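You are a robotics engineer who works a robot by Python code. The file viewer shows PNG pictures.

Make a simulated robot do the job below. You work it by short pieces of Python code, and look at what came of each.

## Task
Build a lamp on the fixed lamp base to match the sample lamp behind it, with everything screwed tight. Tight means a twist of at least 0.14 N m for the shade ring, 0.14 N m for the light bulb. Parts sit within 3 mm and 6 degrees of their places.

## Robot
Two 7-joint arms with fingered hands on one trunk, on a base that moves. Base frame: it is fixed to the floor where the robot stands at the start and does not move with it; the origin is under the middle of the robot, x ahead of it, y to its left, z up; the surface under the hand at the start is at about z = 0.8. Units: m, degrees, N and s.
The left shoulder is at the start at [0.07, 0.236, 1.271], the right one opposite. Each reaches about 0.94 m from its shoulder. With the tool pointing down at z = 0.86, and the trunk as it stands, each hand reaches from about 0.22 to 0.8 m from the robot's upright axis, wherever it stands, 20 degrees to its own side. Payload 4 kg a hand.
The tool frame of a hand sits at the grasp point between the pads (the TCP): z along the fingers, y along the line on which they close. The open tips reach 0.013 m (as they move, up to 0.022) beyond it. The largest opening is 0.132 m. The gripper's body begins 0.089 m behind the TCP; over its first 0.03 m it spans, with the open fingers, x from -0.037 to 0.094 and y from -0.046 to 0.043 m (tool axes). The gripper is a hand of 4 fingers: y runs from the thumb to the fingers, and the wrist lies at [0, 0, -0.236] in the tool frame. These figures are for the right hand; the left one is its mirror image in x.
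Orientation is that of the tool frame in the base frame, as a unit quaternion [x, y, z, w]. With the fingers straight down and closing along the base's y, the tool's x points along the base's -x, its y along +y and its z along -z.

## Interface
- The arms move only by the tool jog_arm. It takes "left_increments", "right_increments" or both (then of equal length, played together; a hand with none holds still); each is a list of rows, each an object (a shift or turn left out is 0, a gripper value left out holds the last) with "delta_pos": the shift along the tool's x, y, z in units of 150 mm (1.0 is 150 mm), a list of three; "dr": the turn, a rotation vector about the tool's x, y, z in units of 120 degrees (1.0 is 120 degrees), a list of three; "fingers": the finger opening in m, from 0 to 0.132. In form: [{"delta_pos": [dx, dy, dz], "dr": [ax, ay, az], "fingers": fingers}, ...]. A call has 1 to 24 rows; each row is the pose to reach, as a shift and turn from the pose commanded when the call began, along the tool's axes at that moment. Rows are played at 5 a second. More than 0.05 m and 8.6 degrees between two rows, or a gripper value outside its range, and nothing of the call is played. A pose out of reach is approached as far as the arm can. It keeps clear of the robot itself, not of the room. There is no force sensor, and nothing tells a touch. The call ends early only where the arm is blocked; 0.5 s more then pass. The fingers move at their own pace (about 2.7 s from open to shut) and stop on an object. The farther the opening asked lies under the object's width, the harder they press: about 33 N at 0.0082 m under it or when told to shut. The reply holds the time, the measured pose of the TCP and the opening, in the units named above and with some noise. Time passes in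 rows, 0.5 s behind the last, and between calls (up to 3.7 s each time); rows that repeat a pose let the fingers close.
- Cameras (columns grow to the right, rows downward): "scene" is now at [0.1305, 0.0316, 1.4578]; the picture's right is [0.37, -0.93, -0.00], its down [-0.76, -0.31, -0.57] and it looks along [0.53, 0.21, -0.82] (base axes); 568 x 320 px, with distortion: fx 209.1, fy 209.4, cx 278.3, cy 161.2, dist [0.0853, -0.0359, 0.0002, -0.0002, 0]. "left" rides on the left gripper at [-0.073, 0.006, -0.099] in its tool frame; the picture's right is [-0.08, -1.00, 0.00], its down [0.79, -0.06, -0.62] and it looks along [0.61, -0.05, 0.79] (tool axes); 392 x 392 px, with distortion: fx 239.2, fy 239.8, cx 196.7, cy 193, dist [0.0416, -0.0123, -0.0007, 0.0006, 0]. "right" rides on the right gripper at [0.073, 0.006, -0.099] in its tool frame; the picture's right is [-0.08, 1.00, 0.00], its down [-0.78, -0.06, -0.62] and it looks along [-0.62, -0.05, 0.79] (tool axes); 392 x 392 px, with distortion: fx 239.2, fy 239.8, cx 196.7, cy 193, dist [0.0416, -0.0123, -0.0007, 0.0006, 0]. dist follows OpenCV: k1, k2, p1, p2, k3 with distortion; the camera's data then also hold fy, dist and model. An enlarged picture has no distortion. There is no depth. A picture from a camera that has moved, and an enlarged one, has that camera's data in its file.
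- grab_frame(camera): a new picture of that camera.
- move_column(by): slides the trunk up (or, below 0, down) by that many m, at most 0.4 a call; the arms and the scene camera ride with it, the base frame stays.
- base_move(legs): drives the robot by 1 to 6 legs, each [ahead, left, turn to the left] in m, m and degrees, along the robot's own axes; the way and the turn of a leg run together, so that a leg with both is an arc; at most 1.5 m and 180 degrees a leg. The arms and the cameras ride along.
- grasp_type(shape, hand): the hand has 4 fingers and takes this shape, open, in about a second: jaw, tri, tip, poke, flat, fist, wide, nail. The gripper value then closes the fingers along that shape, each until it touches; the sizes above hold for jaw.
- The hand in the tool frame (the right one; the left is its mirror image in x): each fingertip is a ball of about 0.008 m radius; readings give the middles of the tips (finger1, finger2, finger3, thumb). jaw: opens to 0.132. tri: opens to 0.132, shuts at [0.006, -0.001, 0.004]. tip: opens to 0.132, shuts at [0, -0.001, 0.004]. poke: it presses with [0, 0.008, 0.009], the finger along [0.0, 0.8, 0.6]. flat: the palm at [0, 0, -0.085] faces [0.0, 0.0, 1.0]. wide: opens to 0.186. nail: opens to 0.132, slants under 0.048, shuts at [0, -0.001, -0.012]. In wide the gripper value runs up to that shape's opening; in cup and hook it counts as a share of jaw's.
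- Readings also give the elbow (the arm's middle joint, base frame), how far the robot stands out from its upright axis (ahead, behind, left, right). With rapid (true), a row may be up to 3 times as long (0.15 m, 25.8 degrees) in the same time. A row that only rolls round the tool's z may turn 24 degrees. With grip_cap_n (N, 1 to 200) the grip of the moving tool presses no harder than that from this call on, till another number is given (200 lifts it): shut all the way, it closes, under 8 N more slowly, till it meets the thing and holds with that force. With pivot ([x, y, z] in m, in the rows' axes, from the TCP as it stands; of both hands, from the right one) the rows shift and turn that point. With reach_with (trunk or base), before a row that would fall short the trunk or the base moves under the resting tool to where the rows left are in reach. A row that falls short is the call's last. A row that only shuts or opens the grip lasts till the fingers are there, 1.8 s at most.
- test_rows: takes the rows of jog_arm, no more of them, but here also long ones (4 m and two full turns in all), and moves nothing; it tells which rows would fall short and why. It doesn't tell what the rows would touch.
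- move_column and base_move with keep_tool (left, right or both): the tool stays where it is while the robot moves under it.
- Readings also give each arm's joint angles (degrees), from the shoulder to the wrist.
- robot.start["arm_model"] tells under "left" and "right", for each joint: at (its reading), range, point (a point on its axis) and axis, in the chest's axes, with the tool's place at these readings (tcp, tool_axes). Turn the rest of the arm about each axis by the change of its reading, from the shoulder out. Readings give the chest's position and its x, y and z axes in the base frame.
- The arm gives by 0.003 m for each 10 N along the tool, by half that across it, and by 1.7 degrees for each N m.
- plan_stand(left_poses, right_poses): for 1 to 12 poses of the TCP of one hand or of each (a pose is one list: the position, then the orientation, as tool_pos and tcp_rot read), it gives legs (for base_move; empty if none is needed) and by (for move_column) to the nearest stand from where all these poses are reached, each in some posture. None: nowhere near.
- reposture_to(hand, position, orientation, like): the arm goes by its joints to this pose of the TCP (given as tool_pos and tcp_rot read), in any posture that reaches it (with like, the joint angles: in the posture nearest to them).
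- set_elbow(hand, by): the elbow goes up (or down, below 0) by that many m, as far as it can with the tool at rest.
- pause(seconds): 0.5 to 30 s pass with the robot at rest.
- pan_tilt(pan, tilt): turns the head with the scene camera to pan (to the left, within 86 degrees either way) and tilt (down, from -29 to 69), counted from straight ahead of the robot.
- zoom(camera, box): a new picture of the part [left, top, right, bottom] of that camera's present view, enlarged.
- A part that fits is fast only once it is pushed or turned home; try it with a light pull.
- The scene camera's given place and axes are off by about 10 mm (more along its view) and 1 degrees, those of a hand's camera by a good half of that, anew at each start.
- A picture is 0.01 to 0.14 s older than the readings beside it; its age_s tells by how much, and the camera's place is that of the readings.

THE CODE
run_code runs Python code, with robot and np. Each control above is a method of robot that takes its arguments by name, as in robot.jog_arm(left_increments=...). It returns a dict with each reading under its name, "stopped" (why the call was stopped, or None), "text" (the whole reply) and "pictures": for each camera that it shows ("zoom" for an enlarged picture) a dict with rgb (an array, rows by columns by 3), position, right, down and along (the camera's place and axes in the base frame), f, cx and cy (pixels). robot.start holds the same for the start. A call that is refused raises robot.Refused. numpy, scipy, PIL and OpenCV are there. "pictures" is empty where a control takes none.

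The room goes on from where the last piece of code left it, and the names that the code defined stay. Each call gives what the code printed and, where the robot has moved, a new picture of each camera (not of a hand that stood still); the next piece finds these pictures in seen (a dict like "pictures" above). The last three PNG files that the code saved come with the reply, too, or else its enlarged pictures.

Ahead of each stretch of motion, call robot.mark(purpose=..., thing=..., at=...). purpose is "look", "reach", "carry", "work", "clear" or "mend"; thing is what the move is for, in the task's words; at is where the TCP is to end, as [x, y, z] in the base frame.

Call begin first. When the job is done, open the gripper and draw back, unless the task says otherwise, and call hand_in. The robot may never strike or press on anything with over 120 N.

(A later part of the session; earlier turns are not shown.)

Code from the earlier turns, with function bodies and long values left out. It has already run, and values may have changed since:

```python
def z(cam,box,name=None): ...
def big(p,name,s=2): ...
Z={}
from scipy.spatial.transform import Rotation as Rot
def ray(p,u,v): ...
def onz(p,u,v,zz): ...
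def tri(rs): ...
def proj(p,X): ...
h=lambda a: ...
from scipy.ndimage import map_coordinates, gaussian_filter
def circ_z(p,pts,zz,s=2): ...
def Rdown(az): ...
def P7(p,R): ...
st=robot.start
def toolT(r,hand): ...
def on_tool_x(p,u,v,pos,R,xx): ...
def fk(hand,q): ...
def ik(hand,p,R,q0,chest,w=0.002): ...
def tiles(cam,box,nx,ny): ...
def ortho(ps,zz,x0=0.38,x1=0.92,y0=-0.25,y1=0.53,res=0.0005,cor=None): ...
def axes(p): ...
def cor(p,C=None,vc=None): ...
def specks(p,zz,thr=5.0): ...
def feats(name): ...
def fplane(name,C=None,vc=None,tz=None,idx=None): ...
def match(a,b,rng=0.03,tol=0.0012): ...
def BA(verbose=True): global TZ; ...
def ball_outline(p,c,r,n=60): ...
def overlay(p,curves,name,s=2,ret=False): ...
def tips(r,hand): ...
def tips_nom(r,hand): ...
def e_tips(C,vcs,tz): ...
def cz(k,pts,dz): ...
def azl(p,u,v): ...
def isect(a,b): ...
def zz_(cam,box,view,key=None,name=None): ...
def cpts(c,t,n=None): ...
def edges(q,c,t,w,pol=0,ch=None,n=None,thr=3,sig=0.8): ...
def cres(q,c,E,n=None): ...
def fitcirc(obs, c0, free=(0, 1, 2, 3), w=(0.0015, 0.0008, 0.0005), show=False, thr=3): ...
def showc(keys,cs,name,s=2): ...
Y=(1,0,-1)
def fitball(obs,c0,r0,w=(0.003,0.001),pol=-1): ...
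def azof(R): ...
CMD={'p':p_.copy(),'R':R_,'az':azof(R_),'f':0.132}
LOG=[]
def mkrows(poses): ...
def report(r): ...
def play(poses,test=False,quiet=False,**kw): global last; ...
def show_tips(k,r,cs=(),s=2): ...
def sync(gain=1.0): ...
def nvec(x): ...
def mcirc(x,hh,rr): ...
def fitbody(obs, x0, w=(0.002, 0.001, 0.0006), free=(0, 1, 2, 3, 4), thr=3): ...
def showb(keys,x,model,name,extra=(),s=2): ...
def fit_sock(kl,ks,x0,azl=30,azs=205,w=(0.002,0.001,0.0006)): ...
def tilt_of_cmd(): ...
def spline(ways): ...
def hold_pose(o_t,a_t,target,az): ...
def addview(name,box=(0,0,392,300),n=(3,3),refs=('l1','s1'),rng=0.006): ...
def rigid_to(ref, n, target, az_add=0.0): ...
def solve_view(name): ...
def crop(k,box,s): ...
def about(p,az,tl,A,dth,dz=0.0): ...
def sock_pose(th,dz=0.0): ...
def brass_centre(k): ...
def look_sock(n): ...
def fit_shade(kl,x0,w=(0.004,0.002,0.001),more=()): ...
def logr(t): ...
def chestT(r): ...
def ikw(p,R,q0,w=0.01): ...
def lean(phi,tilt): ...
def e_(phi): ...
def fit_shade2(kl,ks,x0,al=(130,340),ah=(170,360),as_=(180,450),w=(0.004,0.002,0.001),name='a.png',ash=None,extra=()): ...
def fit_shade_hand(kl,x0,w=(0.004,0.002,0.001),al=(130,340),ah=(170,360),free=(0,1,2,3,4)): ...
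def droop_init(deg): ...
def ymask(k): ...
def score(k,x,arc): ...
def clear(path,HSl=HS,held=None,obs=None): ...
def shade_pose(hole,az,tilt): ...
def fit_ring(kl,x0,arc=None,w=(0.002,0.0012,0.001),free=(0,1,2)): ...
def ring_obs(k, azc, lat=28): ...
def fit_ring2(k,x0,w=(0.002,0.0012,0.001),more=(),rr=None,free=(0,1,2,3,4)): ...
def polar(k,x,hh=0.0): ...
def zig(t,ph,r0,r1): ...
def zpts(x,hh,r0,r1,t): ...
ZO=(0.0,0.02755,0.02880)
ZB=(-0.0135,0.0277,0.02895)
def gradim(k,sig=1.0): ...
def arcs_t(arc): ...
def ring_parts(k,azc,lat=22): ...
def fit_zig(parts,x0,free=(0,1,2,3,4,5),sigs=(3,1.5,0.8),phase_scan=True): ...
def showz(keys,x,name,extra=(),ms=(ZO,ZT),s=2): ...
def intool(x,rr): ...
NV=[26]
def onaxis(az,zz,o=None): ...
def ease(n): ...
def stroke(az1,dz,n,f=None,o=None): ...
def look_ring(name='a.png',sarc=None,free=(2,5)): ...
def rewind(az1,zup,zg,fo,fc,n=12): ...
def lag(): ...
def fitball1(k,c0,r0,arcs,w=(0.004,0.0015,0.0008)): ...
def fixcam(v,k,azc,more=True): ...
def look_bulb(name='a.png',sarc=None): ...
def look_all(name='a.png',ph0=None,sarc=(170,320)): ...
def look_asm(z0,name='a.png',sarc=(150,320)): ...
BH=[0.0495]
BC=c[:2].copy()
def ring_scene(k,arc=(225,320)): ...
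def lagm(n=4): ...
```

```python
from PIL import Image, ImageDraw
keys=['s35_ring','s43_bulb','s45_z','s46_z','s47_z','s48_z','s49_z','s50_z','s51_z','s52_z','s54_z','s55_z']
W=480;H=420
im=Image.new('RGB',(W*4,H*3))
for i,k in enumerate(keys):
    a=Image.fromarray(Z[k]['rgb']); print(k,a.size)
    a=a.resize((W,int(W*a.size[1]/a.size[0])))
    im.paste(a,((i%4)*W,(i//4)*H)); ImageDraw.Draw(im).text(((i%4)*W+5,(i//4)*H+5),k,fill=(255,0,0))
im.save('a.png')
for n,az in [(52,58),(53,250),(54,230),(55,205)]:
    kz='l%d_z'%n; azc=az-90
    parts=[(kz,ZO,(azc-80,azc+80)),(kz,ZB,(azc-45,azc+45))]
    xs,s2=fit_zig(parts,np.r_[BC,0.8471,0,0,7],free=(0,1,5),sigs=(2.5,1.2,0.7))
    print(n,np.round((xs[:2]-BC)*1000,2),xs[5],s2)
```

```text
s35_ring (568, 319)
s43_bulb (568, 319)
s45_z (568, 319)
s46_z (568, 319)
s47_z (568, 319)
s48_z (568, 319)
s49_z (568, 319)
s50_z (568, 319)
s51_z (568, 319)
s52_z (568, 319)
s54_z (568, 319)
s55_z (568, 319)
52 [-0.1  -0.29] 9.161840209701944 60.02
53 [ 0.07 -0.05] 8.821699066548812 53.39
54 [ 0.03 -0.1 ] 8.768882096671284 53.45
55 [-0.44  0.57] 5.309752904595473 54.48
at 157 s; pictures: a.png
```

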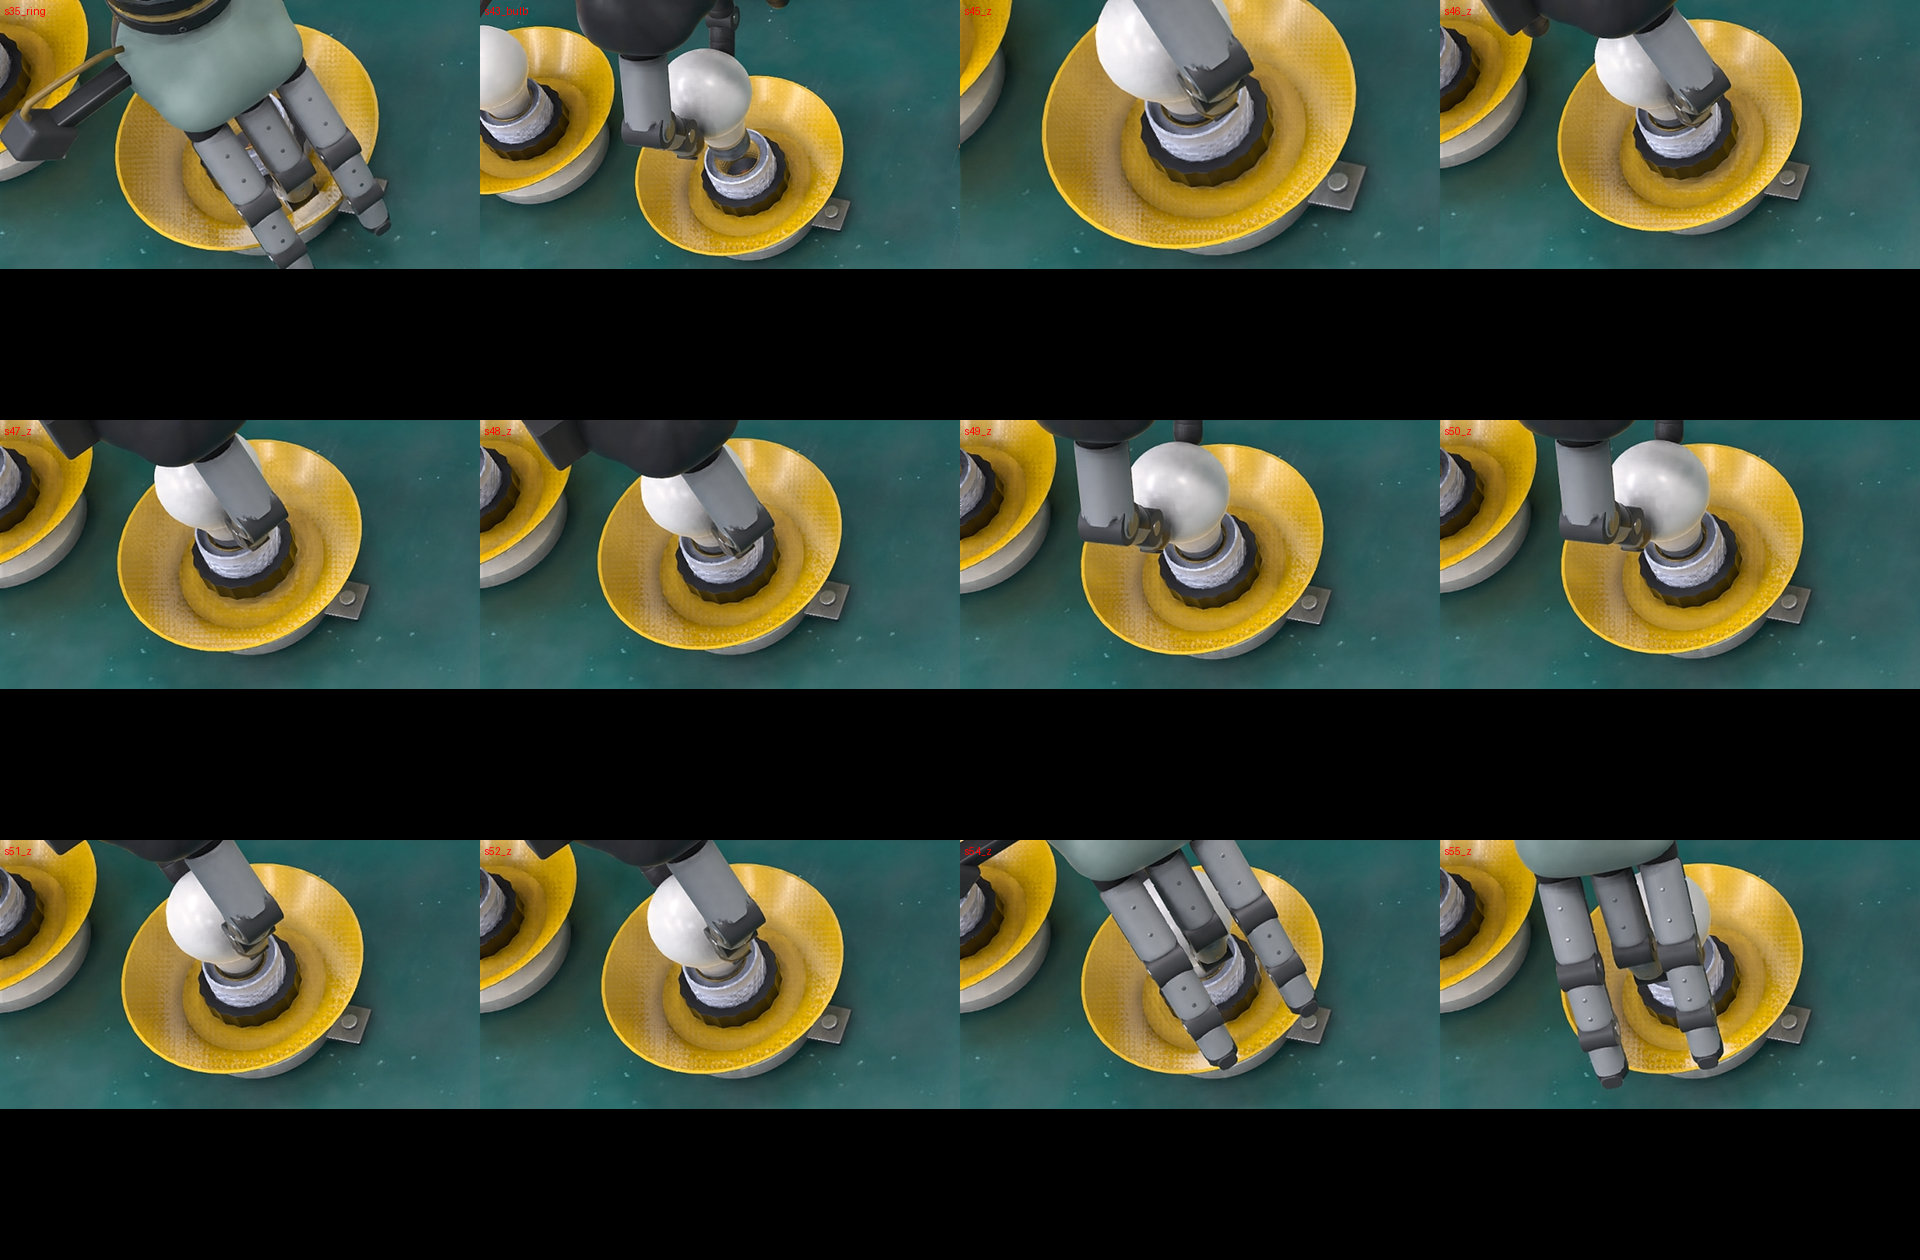

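```python
robot.mark(purpose='mend',thing='socket',at=[0.5294,0.2379,0.9150])
z0=CMD['p'][2]
r=play([(onaxis(205,z0-0.002),205,0.036),(onaxis(205,z0-0.004),205,0.036),(onaxis(205,z0-0.004),205,0.036)],grip_cap_n=16)
print('lag',lag())
out=look_asm([0.8472],sarc=(170,280))
def ring_hand(n,az):
    kz='l%d_z'%n; azc=az-90
    parts=[(kz,ZO,(azc-80,azc+80)),(kz,ZB,(azc-45,azc+45))]
    xs,s2=fit_zig(parts,np.r_[BC,0.8471,0,0,7],free=(0,1,5),sigs=(2.5,1.2,0.7))
    print(n,np.round((xs[:2]-BC)*1000,2),round(xs[5],2),s2)
ring_hand(NV[0]-1,205)
```

```text
t 158.1 stopped None pos [0.5303 0.238  0.9213] err mm [0.9 0.1 6.2] az 205.16 rot err [ 0.29 -0.18  0.16] gap 0.0478
  q [76.8, 74.9, -86.5, 128.0, -84.8, -8.7, -2.2] elbow [0.385, 0.4797, 1.2673] chest [0.1046, -0.0445, 1.2909] 
  tips [[-0.0225, 0.0923, -0.0057], [0.0008, 0.031, 0.0045], [0.0236, 0.0945, -0.005], [0.0001, -0.0336, 0.0022]]
lag 0.22
l56 [ 0.57  0.11 -0.53  0.03 -0.04  0.04] rms 0.33
shade [0.5308 0.2371 0.8611] [-0.0972 -0.1083] [(71, 0.03), (67, 0.08)]
ring [0.5308 0.2386 0.8469 4.717 ] 53.23
socket top [0.5308 0.2387 0.8673] [(23, 0.12), (43, 0.04)]
bulb [0.5308 0.2387 0.909 ] (111, 0.09) over socket 41.7 in tool [-0.0001 -0.0001  0.0128] true-cmd [1.2 0.6 6.7]
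tilt [-0.0099  0.0521] foot [0.5308 0.2386 0.8237] foot off [-0.4  0.5]
56 [-0.48  0.59] 4.73 53.9
at 158 s; pictures: scene, a.png
```

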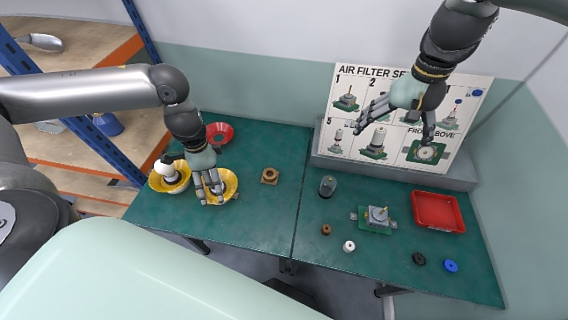

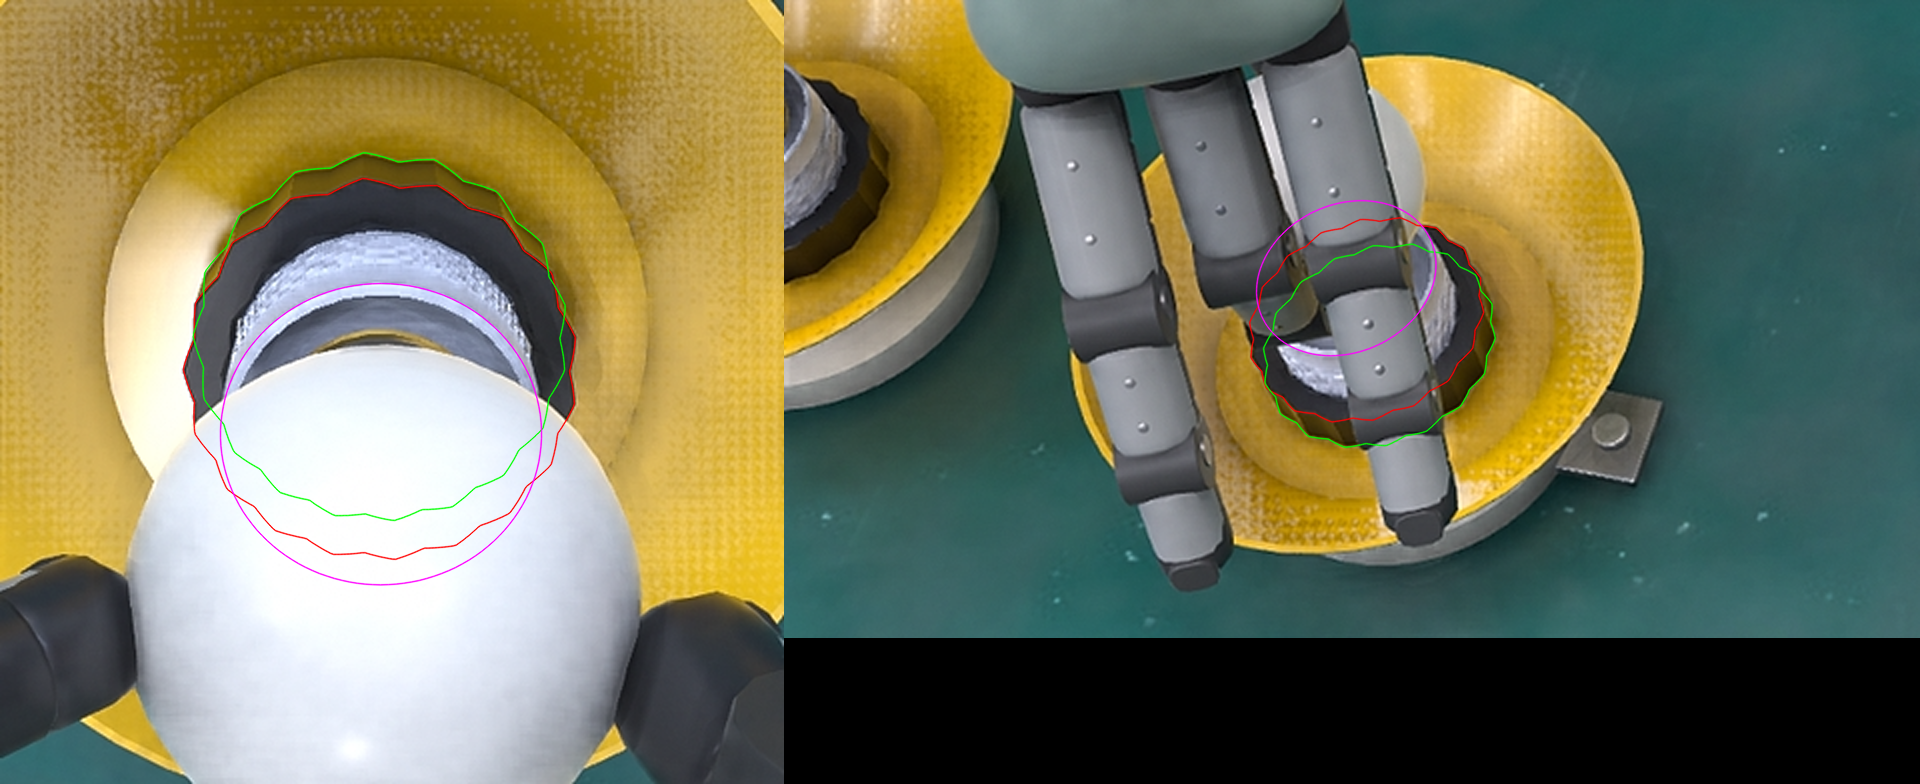

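```python
print([k for k in Z if k.endswith('_ring') and k[0]=='l'])
for n in range(24,36):
    kz='l%d_ring'%n
    if kz not in Z: continue
    q=cor(Z[kz]); d=q['position'][:2]-BC; azc=np.degrees(np.arctan2(d[1],d[0]))
    best=[]
    for z_ in (0.8472,0.849,0.851,0.853):
        parts=[(kz,ZO,(azc-70,azc+70)),(kz,ZB,(azc-45,azc+45))]
        best.append(fit_zig(parts,np.r_[BC,z_,0,0,7],free=(0,1,2,5),sigs=(2.5,1.2,0.7)))
    xs,s2=max(best,key=lambda t:t[1])
    print(n,'azc',round(azc%360,1),np.round((xs[:2]-BC)*1000,2),round(xs[2],4),round(xs[5],2),s2)
keys=['l32_ring','l33_ring','l34_ring','l35_ring']
W=600
im=Image.new('RGB',(W*2,W*2))
for i,k in enumerate(keys):
    a=Image.fromarray(Z[k]['rgb']).resize((W,W),Image.BICUBIC)
    im.paste(a,((i%2)*W,(i//2)*W)); ImageDraw.Draw(im).text(((i%2)*W+5,(i//2)*W+5),k,fill=(255,0,0))
im.save('a.png')
```

```text
['l1_ring', 'l20_ring', 'l21_ring', 'l22_ring', 'l23_ring', 'l24_ring', 'l25_ring', 'l26_ring', 'l27_ring', 'l28_ring', 'l29_ring', 'l30_ring', 'l31_ring', 'l32_ring', 'l33_ring', 'l34_ring', 'l35_ring']
24 azc 243.6 [0. 0.] 0.8472 0.18 10.75
25 azc 280.7 [-2.4654e+15  1.5595e+16] -77828287405209.5 1.0 49.0
26 azc 281.2 [ 0.63 -0.11] 0.8604 9.44 52.81
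27 azc 281.0 [0.44 0.51] 0.8535 9.23 48.26
28 azc 280.7 [0.32 1.04] 0.8522 9.36 60.86
29 azc 42.1 [-0.03  0.14] 0.8519 10.53 58.76
30 azc 284.2 [0.41 0.81] 0.8515 9.78 60.55
31 azc 40.0 [-0.1   0.08] 0.8502 6.68 59.17
32 azc 39.6 [-0.14  0.  ] 0.8487 6.9 59.55
33 azc 40.1 [0.22 0.31] 0.8483 3.5 55.3
34 azc 164.2 [0.52 0.05] 0.8472 9.44 56.2
35 azc 150.0 [ 0.41 -0.01] 0.8473 9.3 56.11
at 158 s; pictures: a.png
```

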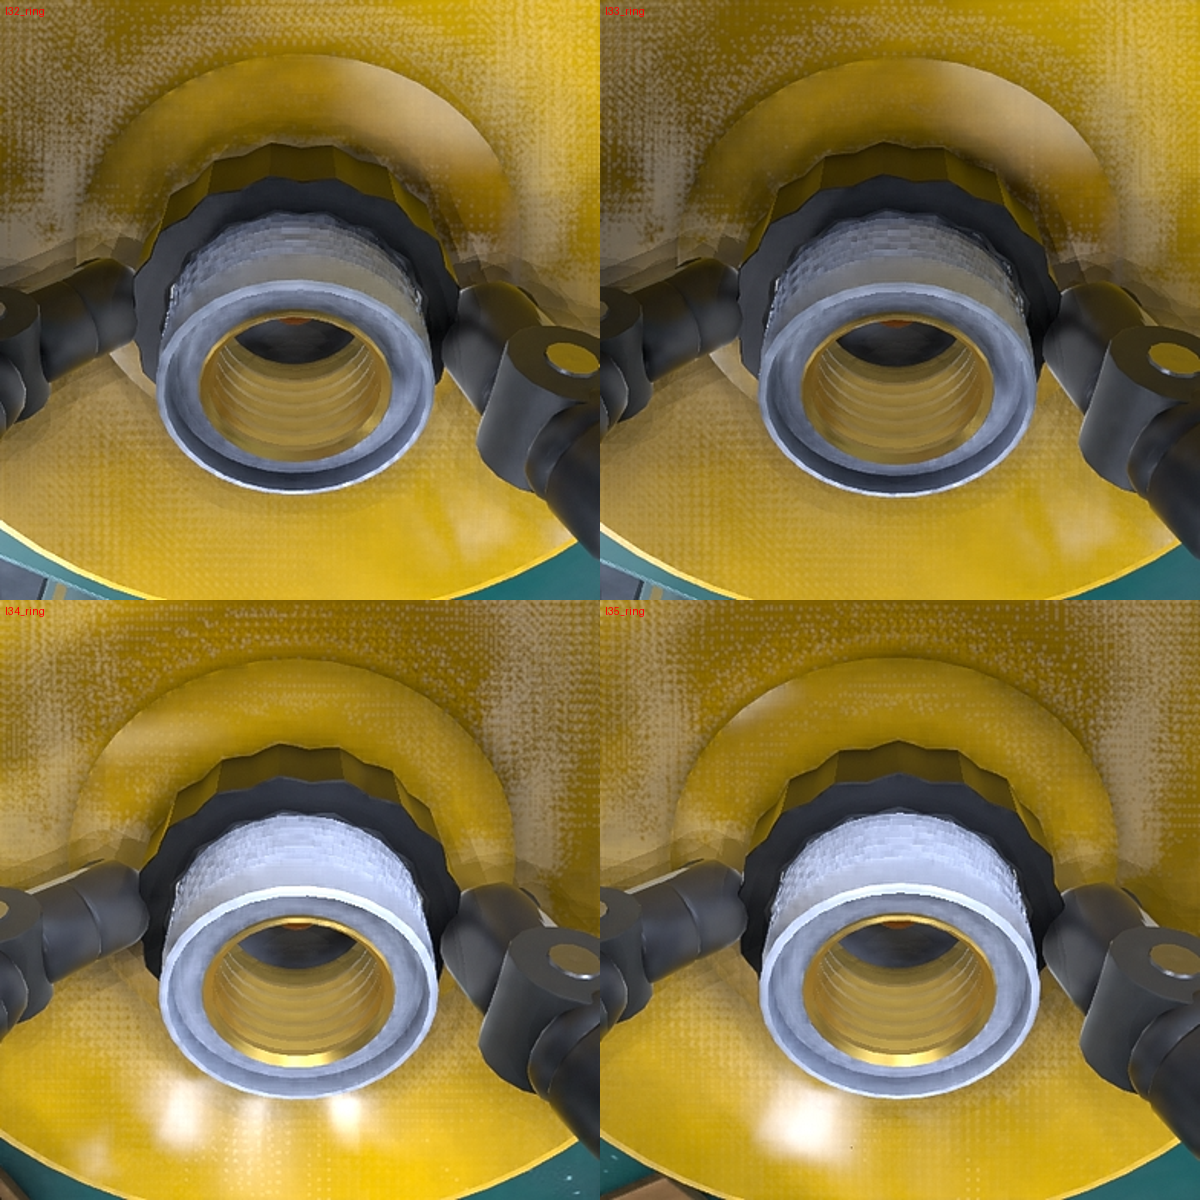

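```python
robot.mark(purpose='mend',thing='socket',at=[0.5294,0.2379,0.9246])
r=play([(onaxis(205,0.9195),205,0.036),(onaxis(205,0.923),205,0.036),(onaxis(205,0.9246),205,0.036)],grip_cap_n=16)
print('lag',lag())
out=look_asm([0.8472,0.849],sarc=(170,280))
ring_hand(NV[0]-1,205)
```

```text
t 158.9 stopped None pos [0.5299 0.238  0.9234] err mm [ 0.5  0.1 -1.2] az 205.07 rot err [0.32 0.07 0.07] gap 0.0458
  q [79.5, 75.0, -88.8, 128.4, -84.8, -7.9, -1.7] elbow [0.3872, 0.4784, 1.2713] chest [0.1069, -0.043, 1.2908] 
  tips [[-0.0224, 0.0953, -0.0065], [0.0002, 0.0296, 0.0049], [0.0226, 0.0935, -0.0044], [0.0002, -0.0333, 0.0033]]
lag 0.02
l57 [-0.78  0.64 -0.4  -0.07  0.05 -0.03] rms 0.47
shade [0.5308 0.2371 0.8612] [-0.1437 -0.1155] [(74, 0.03), (67, 0.01)]
ring [0.531  0.2387 0.8473 4.2449] 52.29
socket top [0.5311 0.2389 0.8676] [(23, 0.11), (41, 0.04)]
bulb [0.5312 0.2391 0.9093] (109, 0.09) over socket 41.7 in tool [-0.0007 -0.0024  0.0148] true-cmd [-0.1 -0.5 -0.5]
tilt [0.1577 0.4151] foot [0.531  0.2385 0.8241] foot off [-0.3  0.4]
57 [-0.17  0.57] 4.18 54.16
at 159 s; pictures: scene, left, a.png
```

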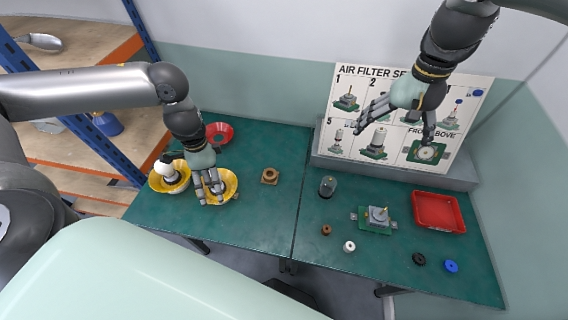

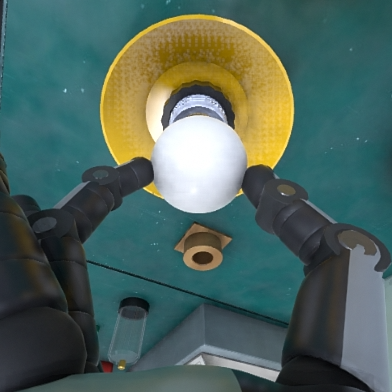

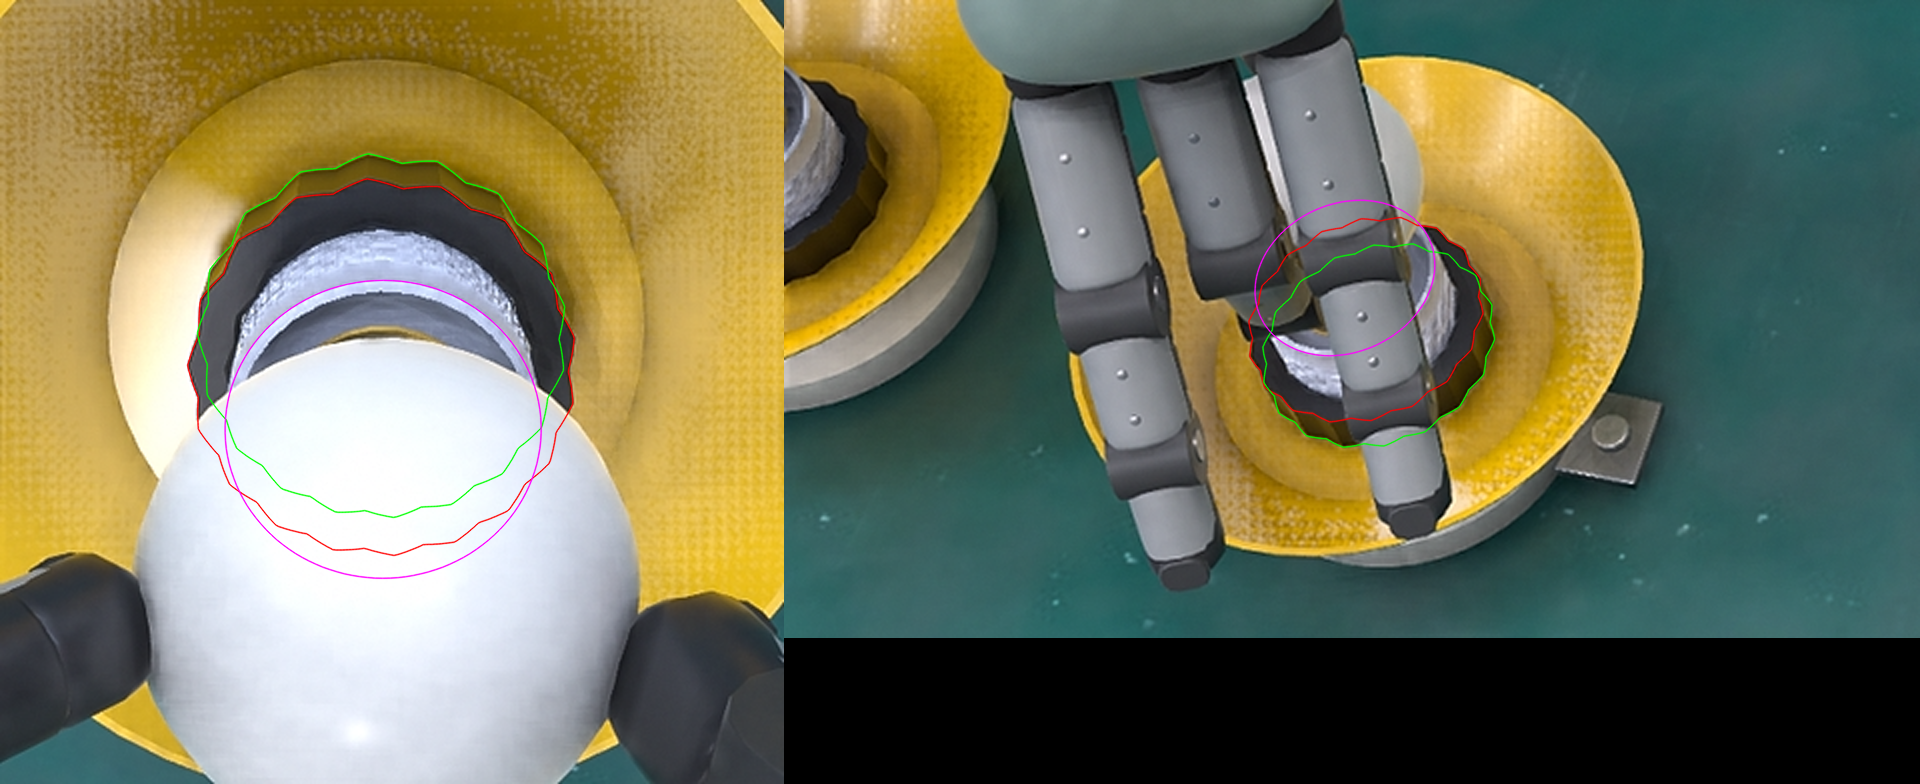

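```python
print([k for k in Z.keys()][:90])
for n in range(45,58):
    kl='l%d_bulb'%n; kz='l%d_z'%n; ks='s%d_z'%n
    q=cor(Z[kz]); d=q['position'][:2]-BC; azc=np.degrees(np.arctan2(d[1],d[0]))
    try:
        x_,i=fitbody([(ks,0,0.0687,-1,(130,380),Y),(kl,0,0.0687,-1,(azc-100,azc+100),Y)],np.r_[BC,0.8612,0,0],w=(0.004,0.002,0.001))
        parts=[(ks,ZO,(200,300)),(ks,ZB,(200,280)),(kz,ZO,(azc-80,azc+80)),(kz,ZB,(azc-45,azc+45))]
        xs,s2=max((fit_zig(parts,np.r_[BC,z_,0,0,5],free=(0,1,2,5),sigs=(2.5,1.2,0.7)) for z_ in ([0.8472,0.8505,0.855] if n<49 else [0.8472])),key=lambda t:t[1])
        print(n,'shade',np.round((x_[:2]-BC)*1000,2),round(x_[2],4),np.round(np.degrees(x_[3:]),2),'ring',np.round((xs[:2]-BC)*1000,2),round(xs[2],4),round(xs[5],1),s2)
    except Exception as e: print(n,e)
```

```text
['s_sock', 's_base', 's_samp', 'l_base', 'l_samp', 'r_all', 's_ring', 's_bulb', 's_shade', 's_rh', 's_lh', 'lt1', 'lt2', 'rt1', 'rt2', 's_left', 's_floor', 'l1_sock', 'l1_base', 'l1_samp', 'l1_bulb', 's1_sock', 's1_base', 's1_samp', 's1_bulb', 's1_shade', 'l1_ring', 'l2_sock', 's2_sock', 'l2_all', 'l3_sock', 's3_sock', 'l4_sock', 's4_sock', 'l5_sock', 's5_sock', 'l6_sock', 's6_sock', 'tmp', 'l7_sock', 's7_sock', 'l8_sock', 's8_sock', 'l9_sock', 's9_sock', 's10_hand', 'l11_sh', 's11_sh', 'l12_sh', 's12_sh', 'l13_sh', 's13_sh', 'l14_sh', 's14_sh', 'l15_sh', 's15_sh', 'l16_sh', 's16_sh', 'l17_sh', 's17_sh', 'l18_sh', 's18_sh', 'l19_sh', 's19_sh', 'l20_ring', 's20_sh', 'l20_bulb', 'l21_ring', 's21_ring', 'l22_ring', 'l23_ring', 's23_ring', 'l24_ring', 'l25_ring', 's25_ring', 'l25_sh', 'l26_ring', 's26_ring', 'l27_ring', 's27_ring', 'l28_ring', 's28_ring', 'l29_ring', 's29_ring', 'l30_ring', 's30_ring', 'l31_ring', 's31_ring', 'l32_ring', 's32_ring']
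45 shade [-0.34 -1.28] 0.8619 [-0.6  -1.84] ring [-0.26  0.23] 0.8497 3.5 62.74
46 shade [-1.02 -1.59] 0.8609 [-0.18 -0.25] ring [-1.02 -1.42] 0.855 12.1 60.34
47 shade [-1.07 -1.58] 0.8609 [-0.16 -0.16] ring [-0.67 -0.5 ] 0.8542 9.2 60.51
48 shade [-0.31 -1.21] 0.861 [-0.16 -0.09] ring [-0.27 -0.52] 0.8472 9.5 59.67
49 shade [-0.39 -1.28] 0.8611 [-0.14  0.05] ring [-0.28 -0.68] 0.8473 9.4 56.8
50 shade [-0.39 -1.24] 0.861 [-0.19  0.06] ring [-0.03 -0.53] 0.847 9.5 57.58
51 shade [-0.38 -1.19] 0.8611 [-0.14 -0.13] ring [-0.04 -0.1 ] 0.8473 8.5 60.59
52 shade [-0.3  -1.24] 0.861 [-0.17 -0.15] ring [-0.1  -0.33] 0.8471 9.3 60.82
53 shade [-0.52 -1.2 ] 0.8612 [-0.01 -0.19] ring [ 0.06 -0.06] 0.8471 8.8 50.16
54 shade [-0.53 -1.26] 0.8612 [-0.11 -0.07] ring [ 0.04 -0.14] 0.8471 8.8 54.1
55 shade [-0.42 -1.02] 0.8611 [-0.14 -0.14] ring [-0.47  0.48] 0.8469 5.1 52.54
56 shade [-0.41 -1.02] 0.8611 [-0.11 -0.11] ring [-0.46  0.51] 0.8469 4.8 53.11
57 shade [-0.45 -0.99] 0.8612 [-0.13 -0.13] ring [-0.23  0.56] 0.8473 3.8 52.47
at 159 s; pictures: none, as the robot has not moved
```

```python
keys=['s_sock','s1_sock','l1_sock','l2_sock','s_base','s1_base','l1_base','l_base','l4_sock','s4_sock','l5_sock','s5_sock']
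W=480
im=Image.new('RGB',(W*4,W*3))
for i,k in enumerate(keys):
    a=Image.fromarray(Z[k]['rgb']); w,h=a.size
    if w>h: a=a.crop(((w-h)//2,0,(w+h)//2,h))
    a=a.resize((W,W),Image.BICUBIC)
    im.paste(a,((i%4)*W,(i//4)*W)); ImageDraw.Draw(im).text(((i%4)*W+5,(i//4)*W+5),k,fill=(255,0,0))
im.save('a.png')
keys=['l6_sock','l7_sock','l8_sock','l9_sock','s6_sock','s7_sock','s8_sock','s9_sock']
im=Image.new('RGB',(W*4,W*2))
for i,k in enumerate(keys):
    a=Image.fromarray(Z[k]['rgb']); w,h=a.size
    if w>h: a=a.crop(((w-h)//2,0,(w+h)//2,h))
    a=a.resize((W,W),Image.BICUBIC)
    im.paste(a,((i%4)*W,(i//4)*W)); ImageDraw.Draw(im).text(((i%4)*W+5,(i//4)*W+5),k,fill=(255,0,0))
im.save('b.png')
```

```text
at 159 s; pictures: a.png, b.png
```

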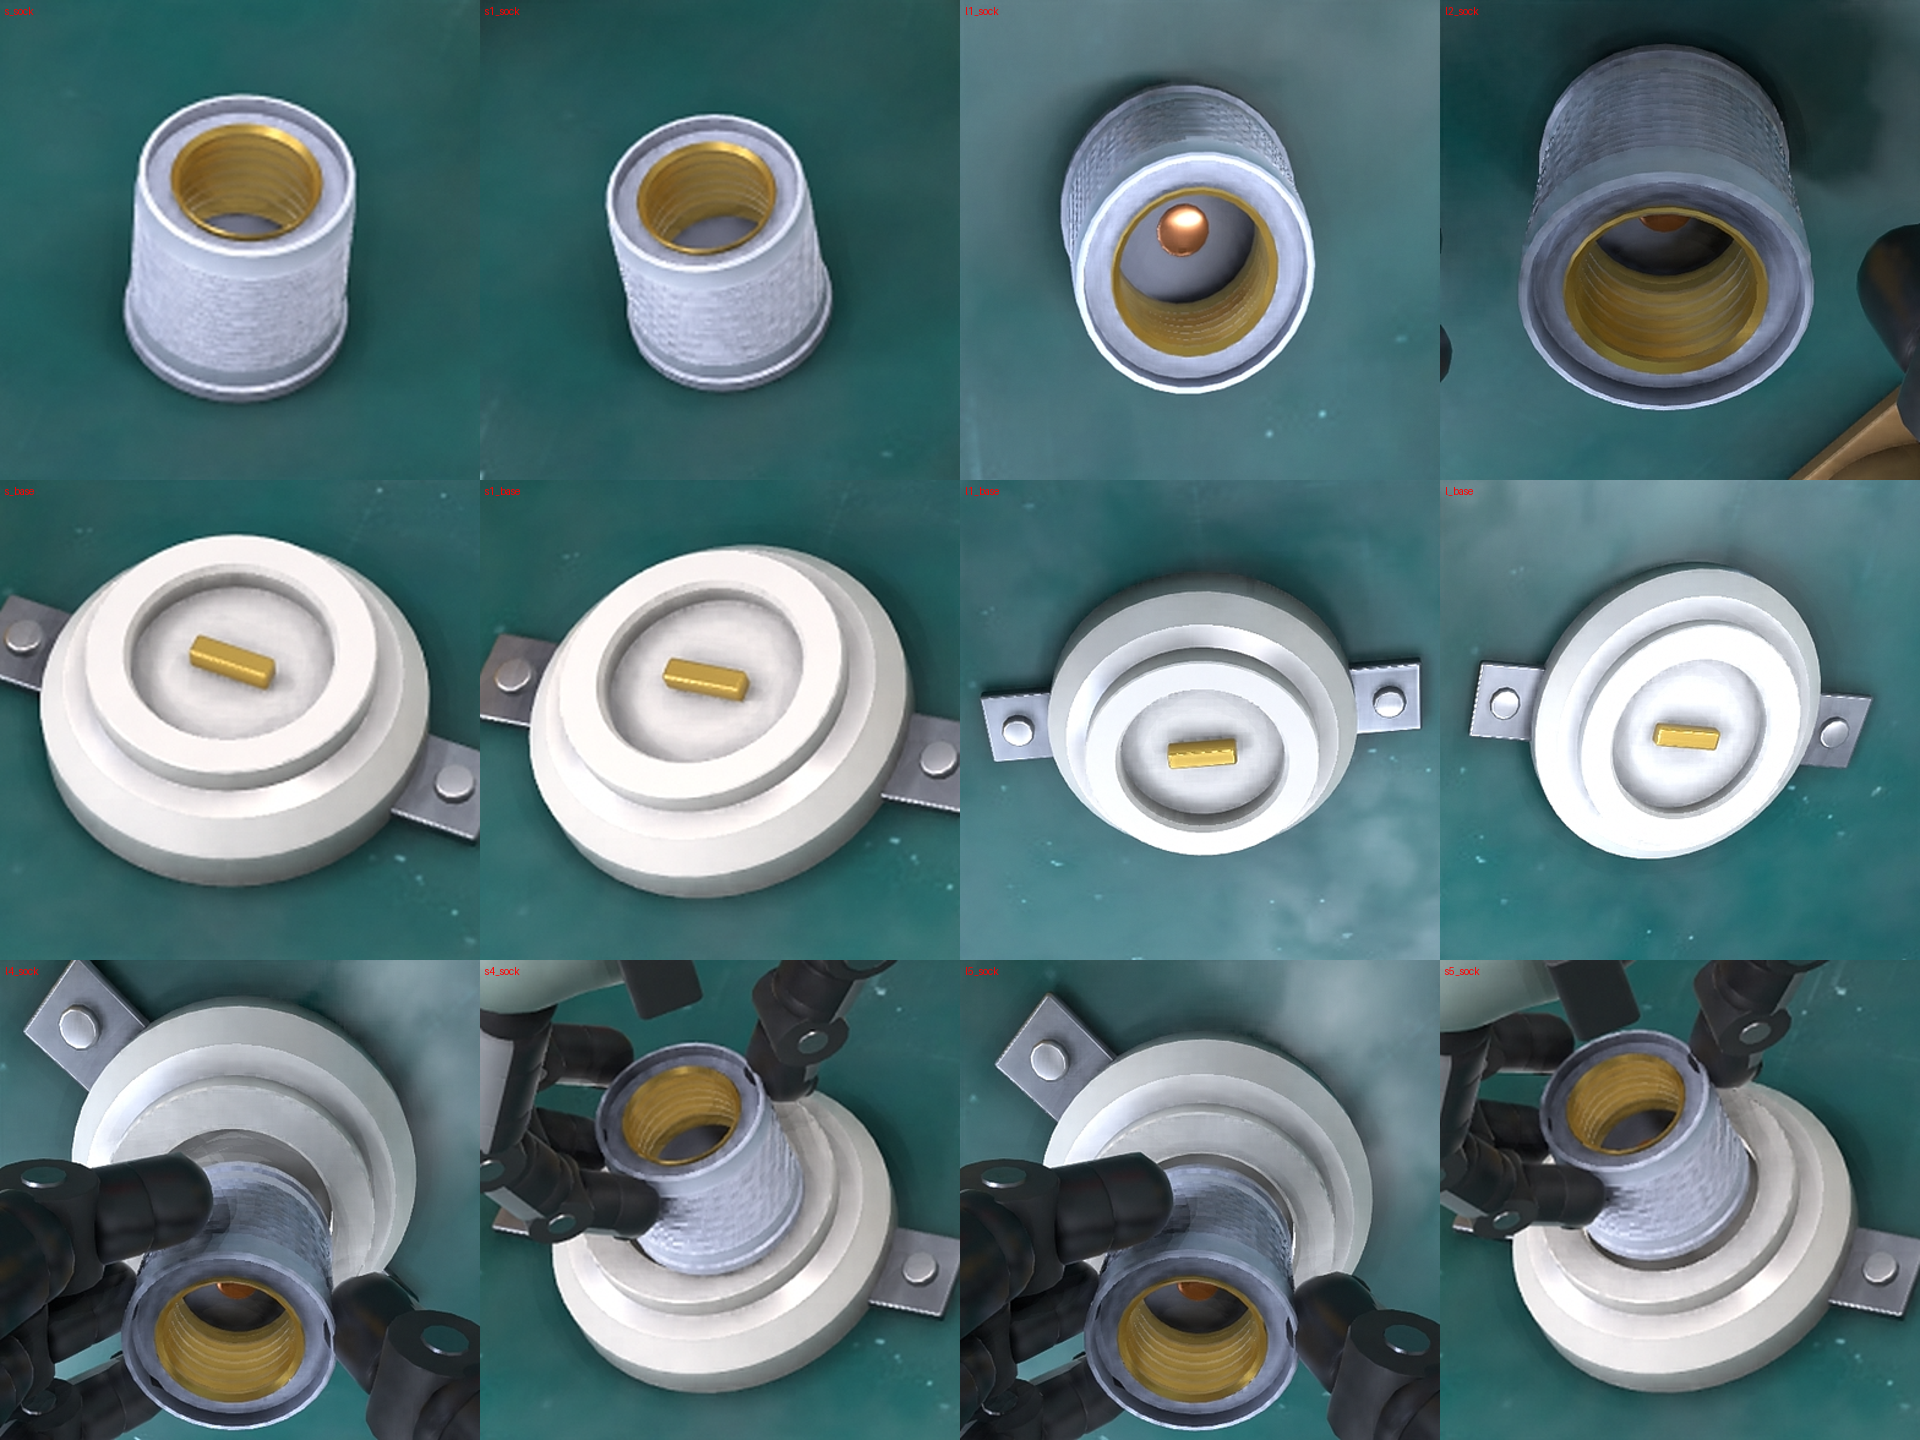

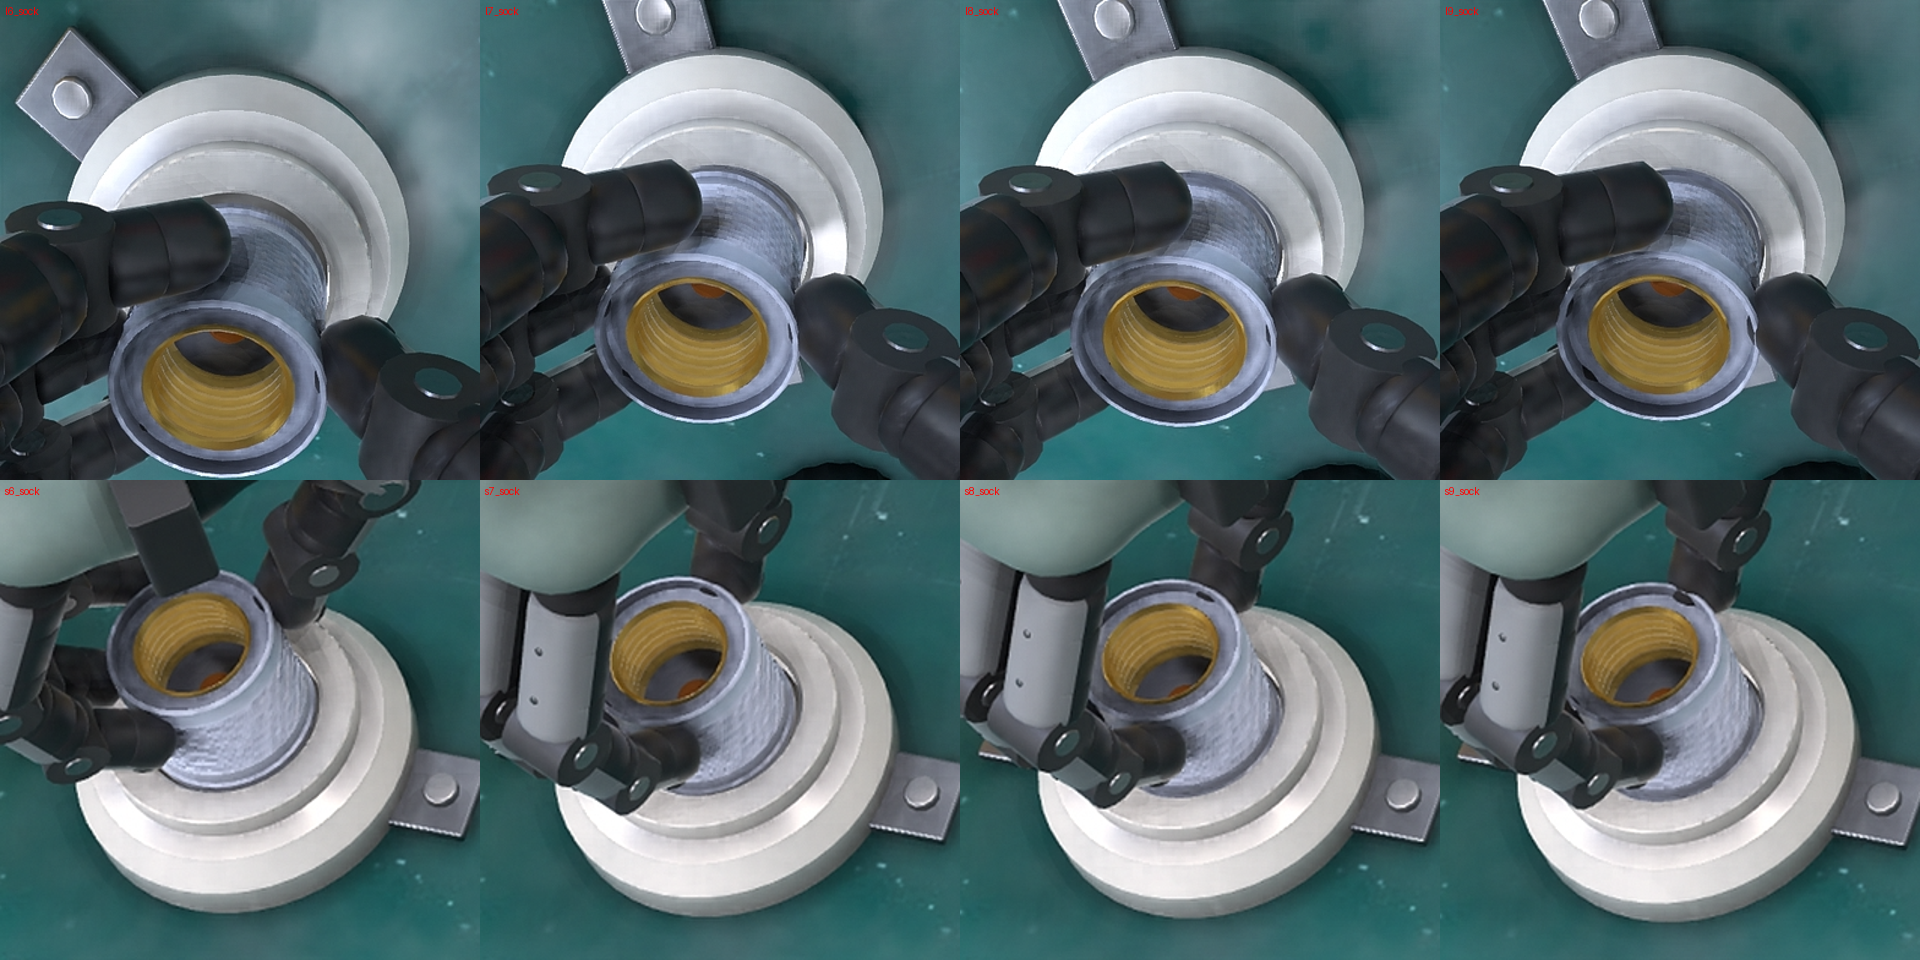

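```python
import cv2
def unwrap(k,c,r,zs,angs):
    q=cor(Z[k]); A,Zz=np.meshgrid(np.radians(angs),zs)
    P=np.c_[c[0]+r*np.cos(A).ravel(),c[1]+r*np.sin(A).ravel(),Zz.ravel()]
    uv=proj(q,P); img=Z[k]['rgb'].astype(float)
    return np.stack([map_coordinates(img[...,ch],uv.T[::-1],order=3,mode='nearest').reshape(A.shape) for ch in range(3)],-1).clip(0,255).astype(np.uint8)
cs={53:(0.06,-0.06),54:(0.04,-0.14),55:(-0.47,0.48),56:(-0.46,0.51),57:(-0.23,0.56)}
rows_=[]
for n in (53,54,55,56,57):
    a=Z['l%d_z'%n]['rgb'][100:185,100:290]
    a=cv2.resize(a,None,fx=5,fy=5,interpolation=cv2.INTER_CUBIC); rows_.append(a)
rows_.append(np.zeros_like(rows_[0]))
Image.fromarray(np.vstack([np.hstack(rows_[i:i+2]) for i in (0,2,4)])).save('a.png')
for c,r in LOG[3:8]:
    Rr=Rot.from_quat(r['left_tcp_rot']); print(r['time'],c['az'],np.round(np.degrees((Rr*c['R'].inv()).as_rotvec()),2))
```

```text
11.7 130.0 [-0.08  0.04  0.03]
13.7 130.0 [ 0.1   0.22 -0.  ]
15.6 160.0 [-0.2   0.05 -0.85]
17.2 155.0 [-0.25  0.1   0.1 ]
18.4 155.0 [-0.09  0.06  0.25]
at 159 s; pictures: a.png
```

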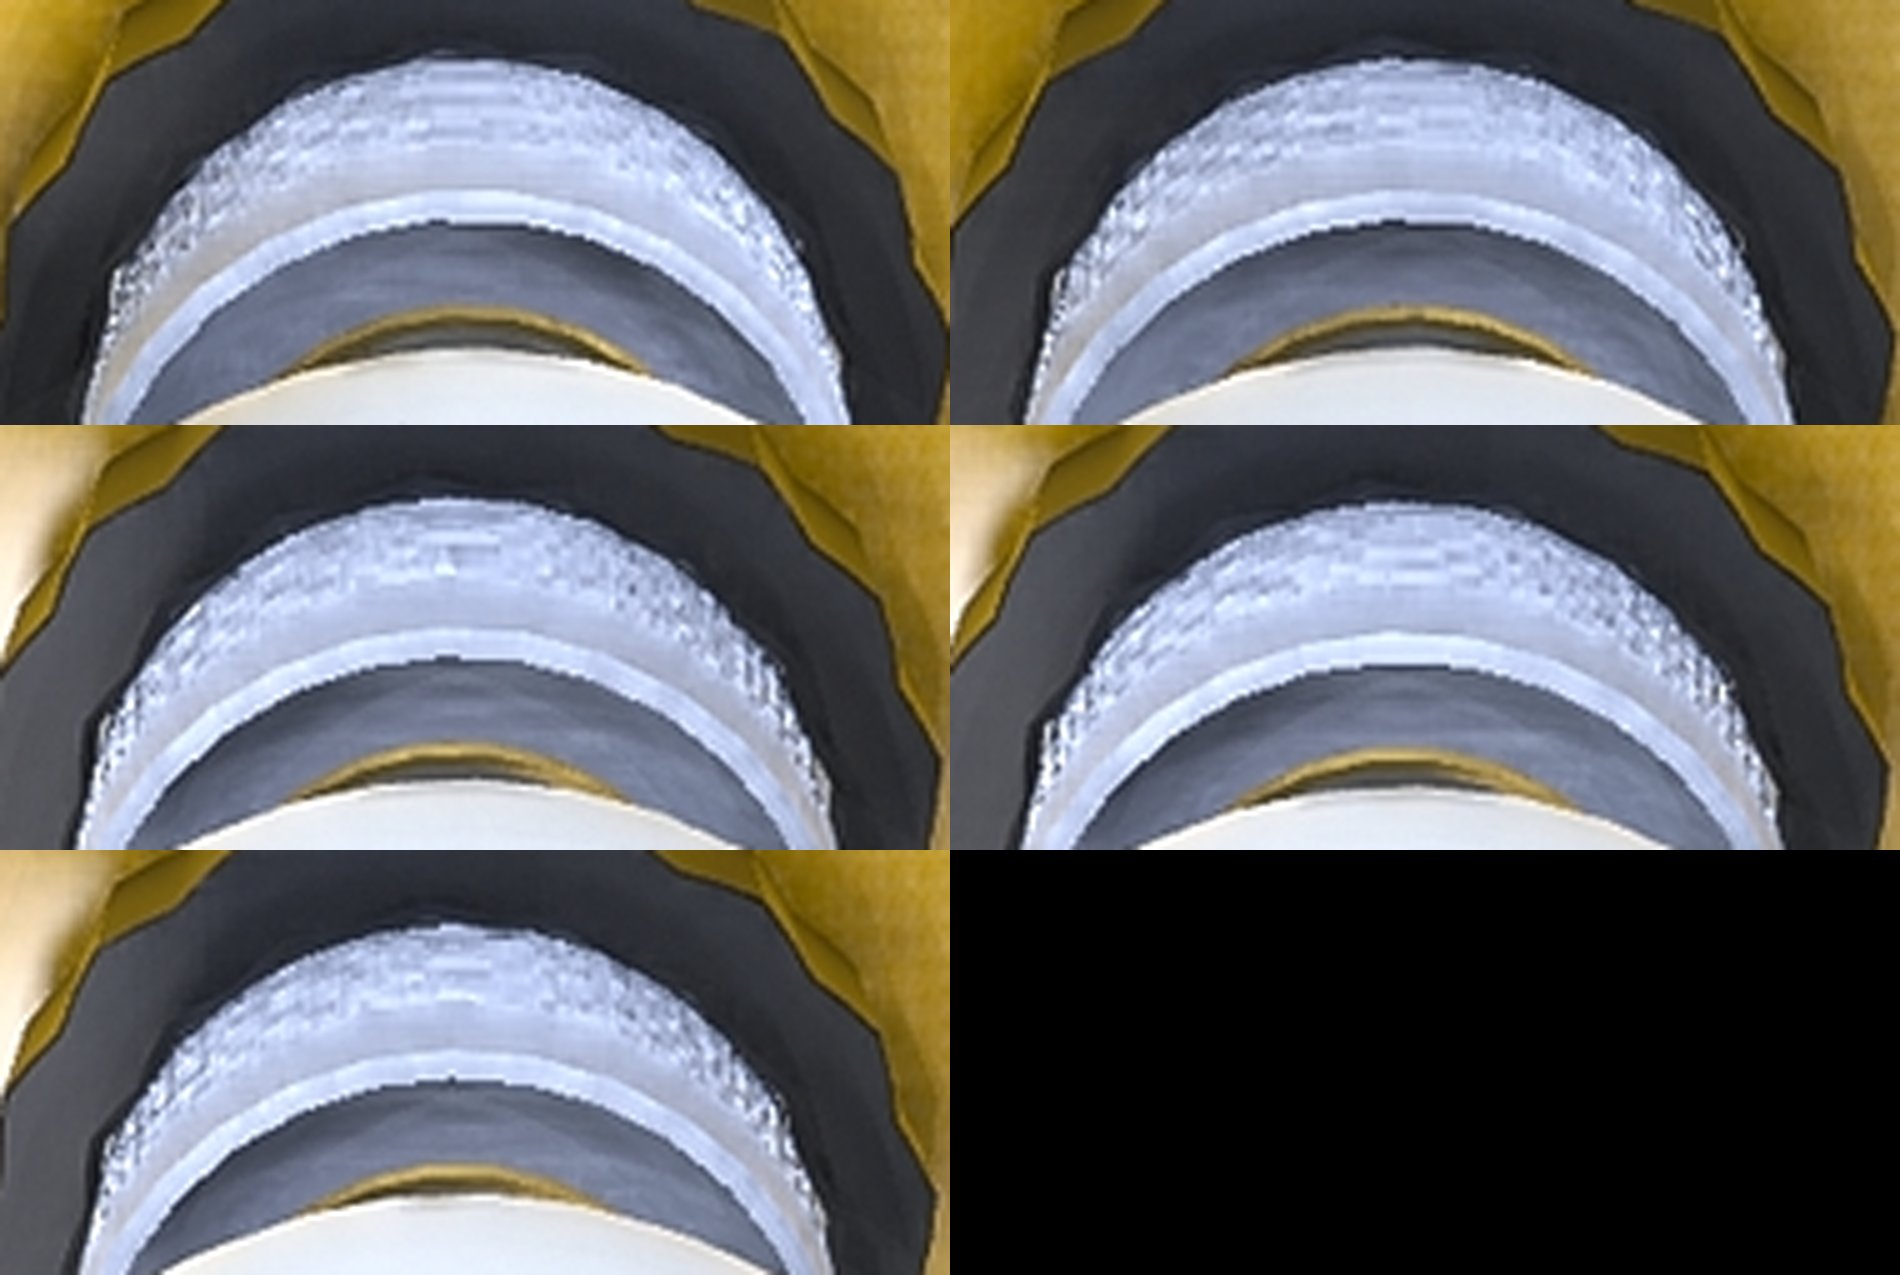

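```python
v='l57'
for nm,box in [('a',[165,88,231,154]),]:
    p=zz_('left',box,v,'l57_hi',None)
Image.fromarray(cv2.resize(Z['l57_hi']['rgb'],None,fx=3,fy=3,interpolation=cv2.INTER_CUBIC)).save('a.png')
Image.fromarray(cv2.resize(Z['l2_sock']['rgb'],None,fx=3,fy=3,interpolation=cv2.INTER_CUBIC)).save('b.png')
Image.fromarray(cv2.resize(Z['l1_sock']['rgb'],None,fx=3,fy=3,interpolation=cv2.INTER_CUBIC)).save('c.png')
```

```text
at 159 s; pictures: a.png, b.png, c.png
```

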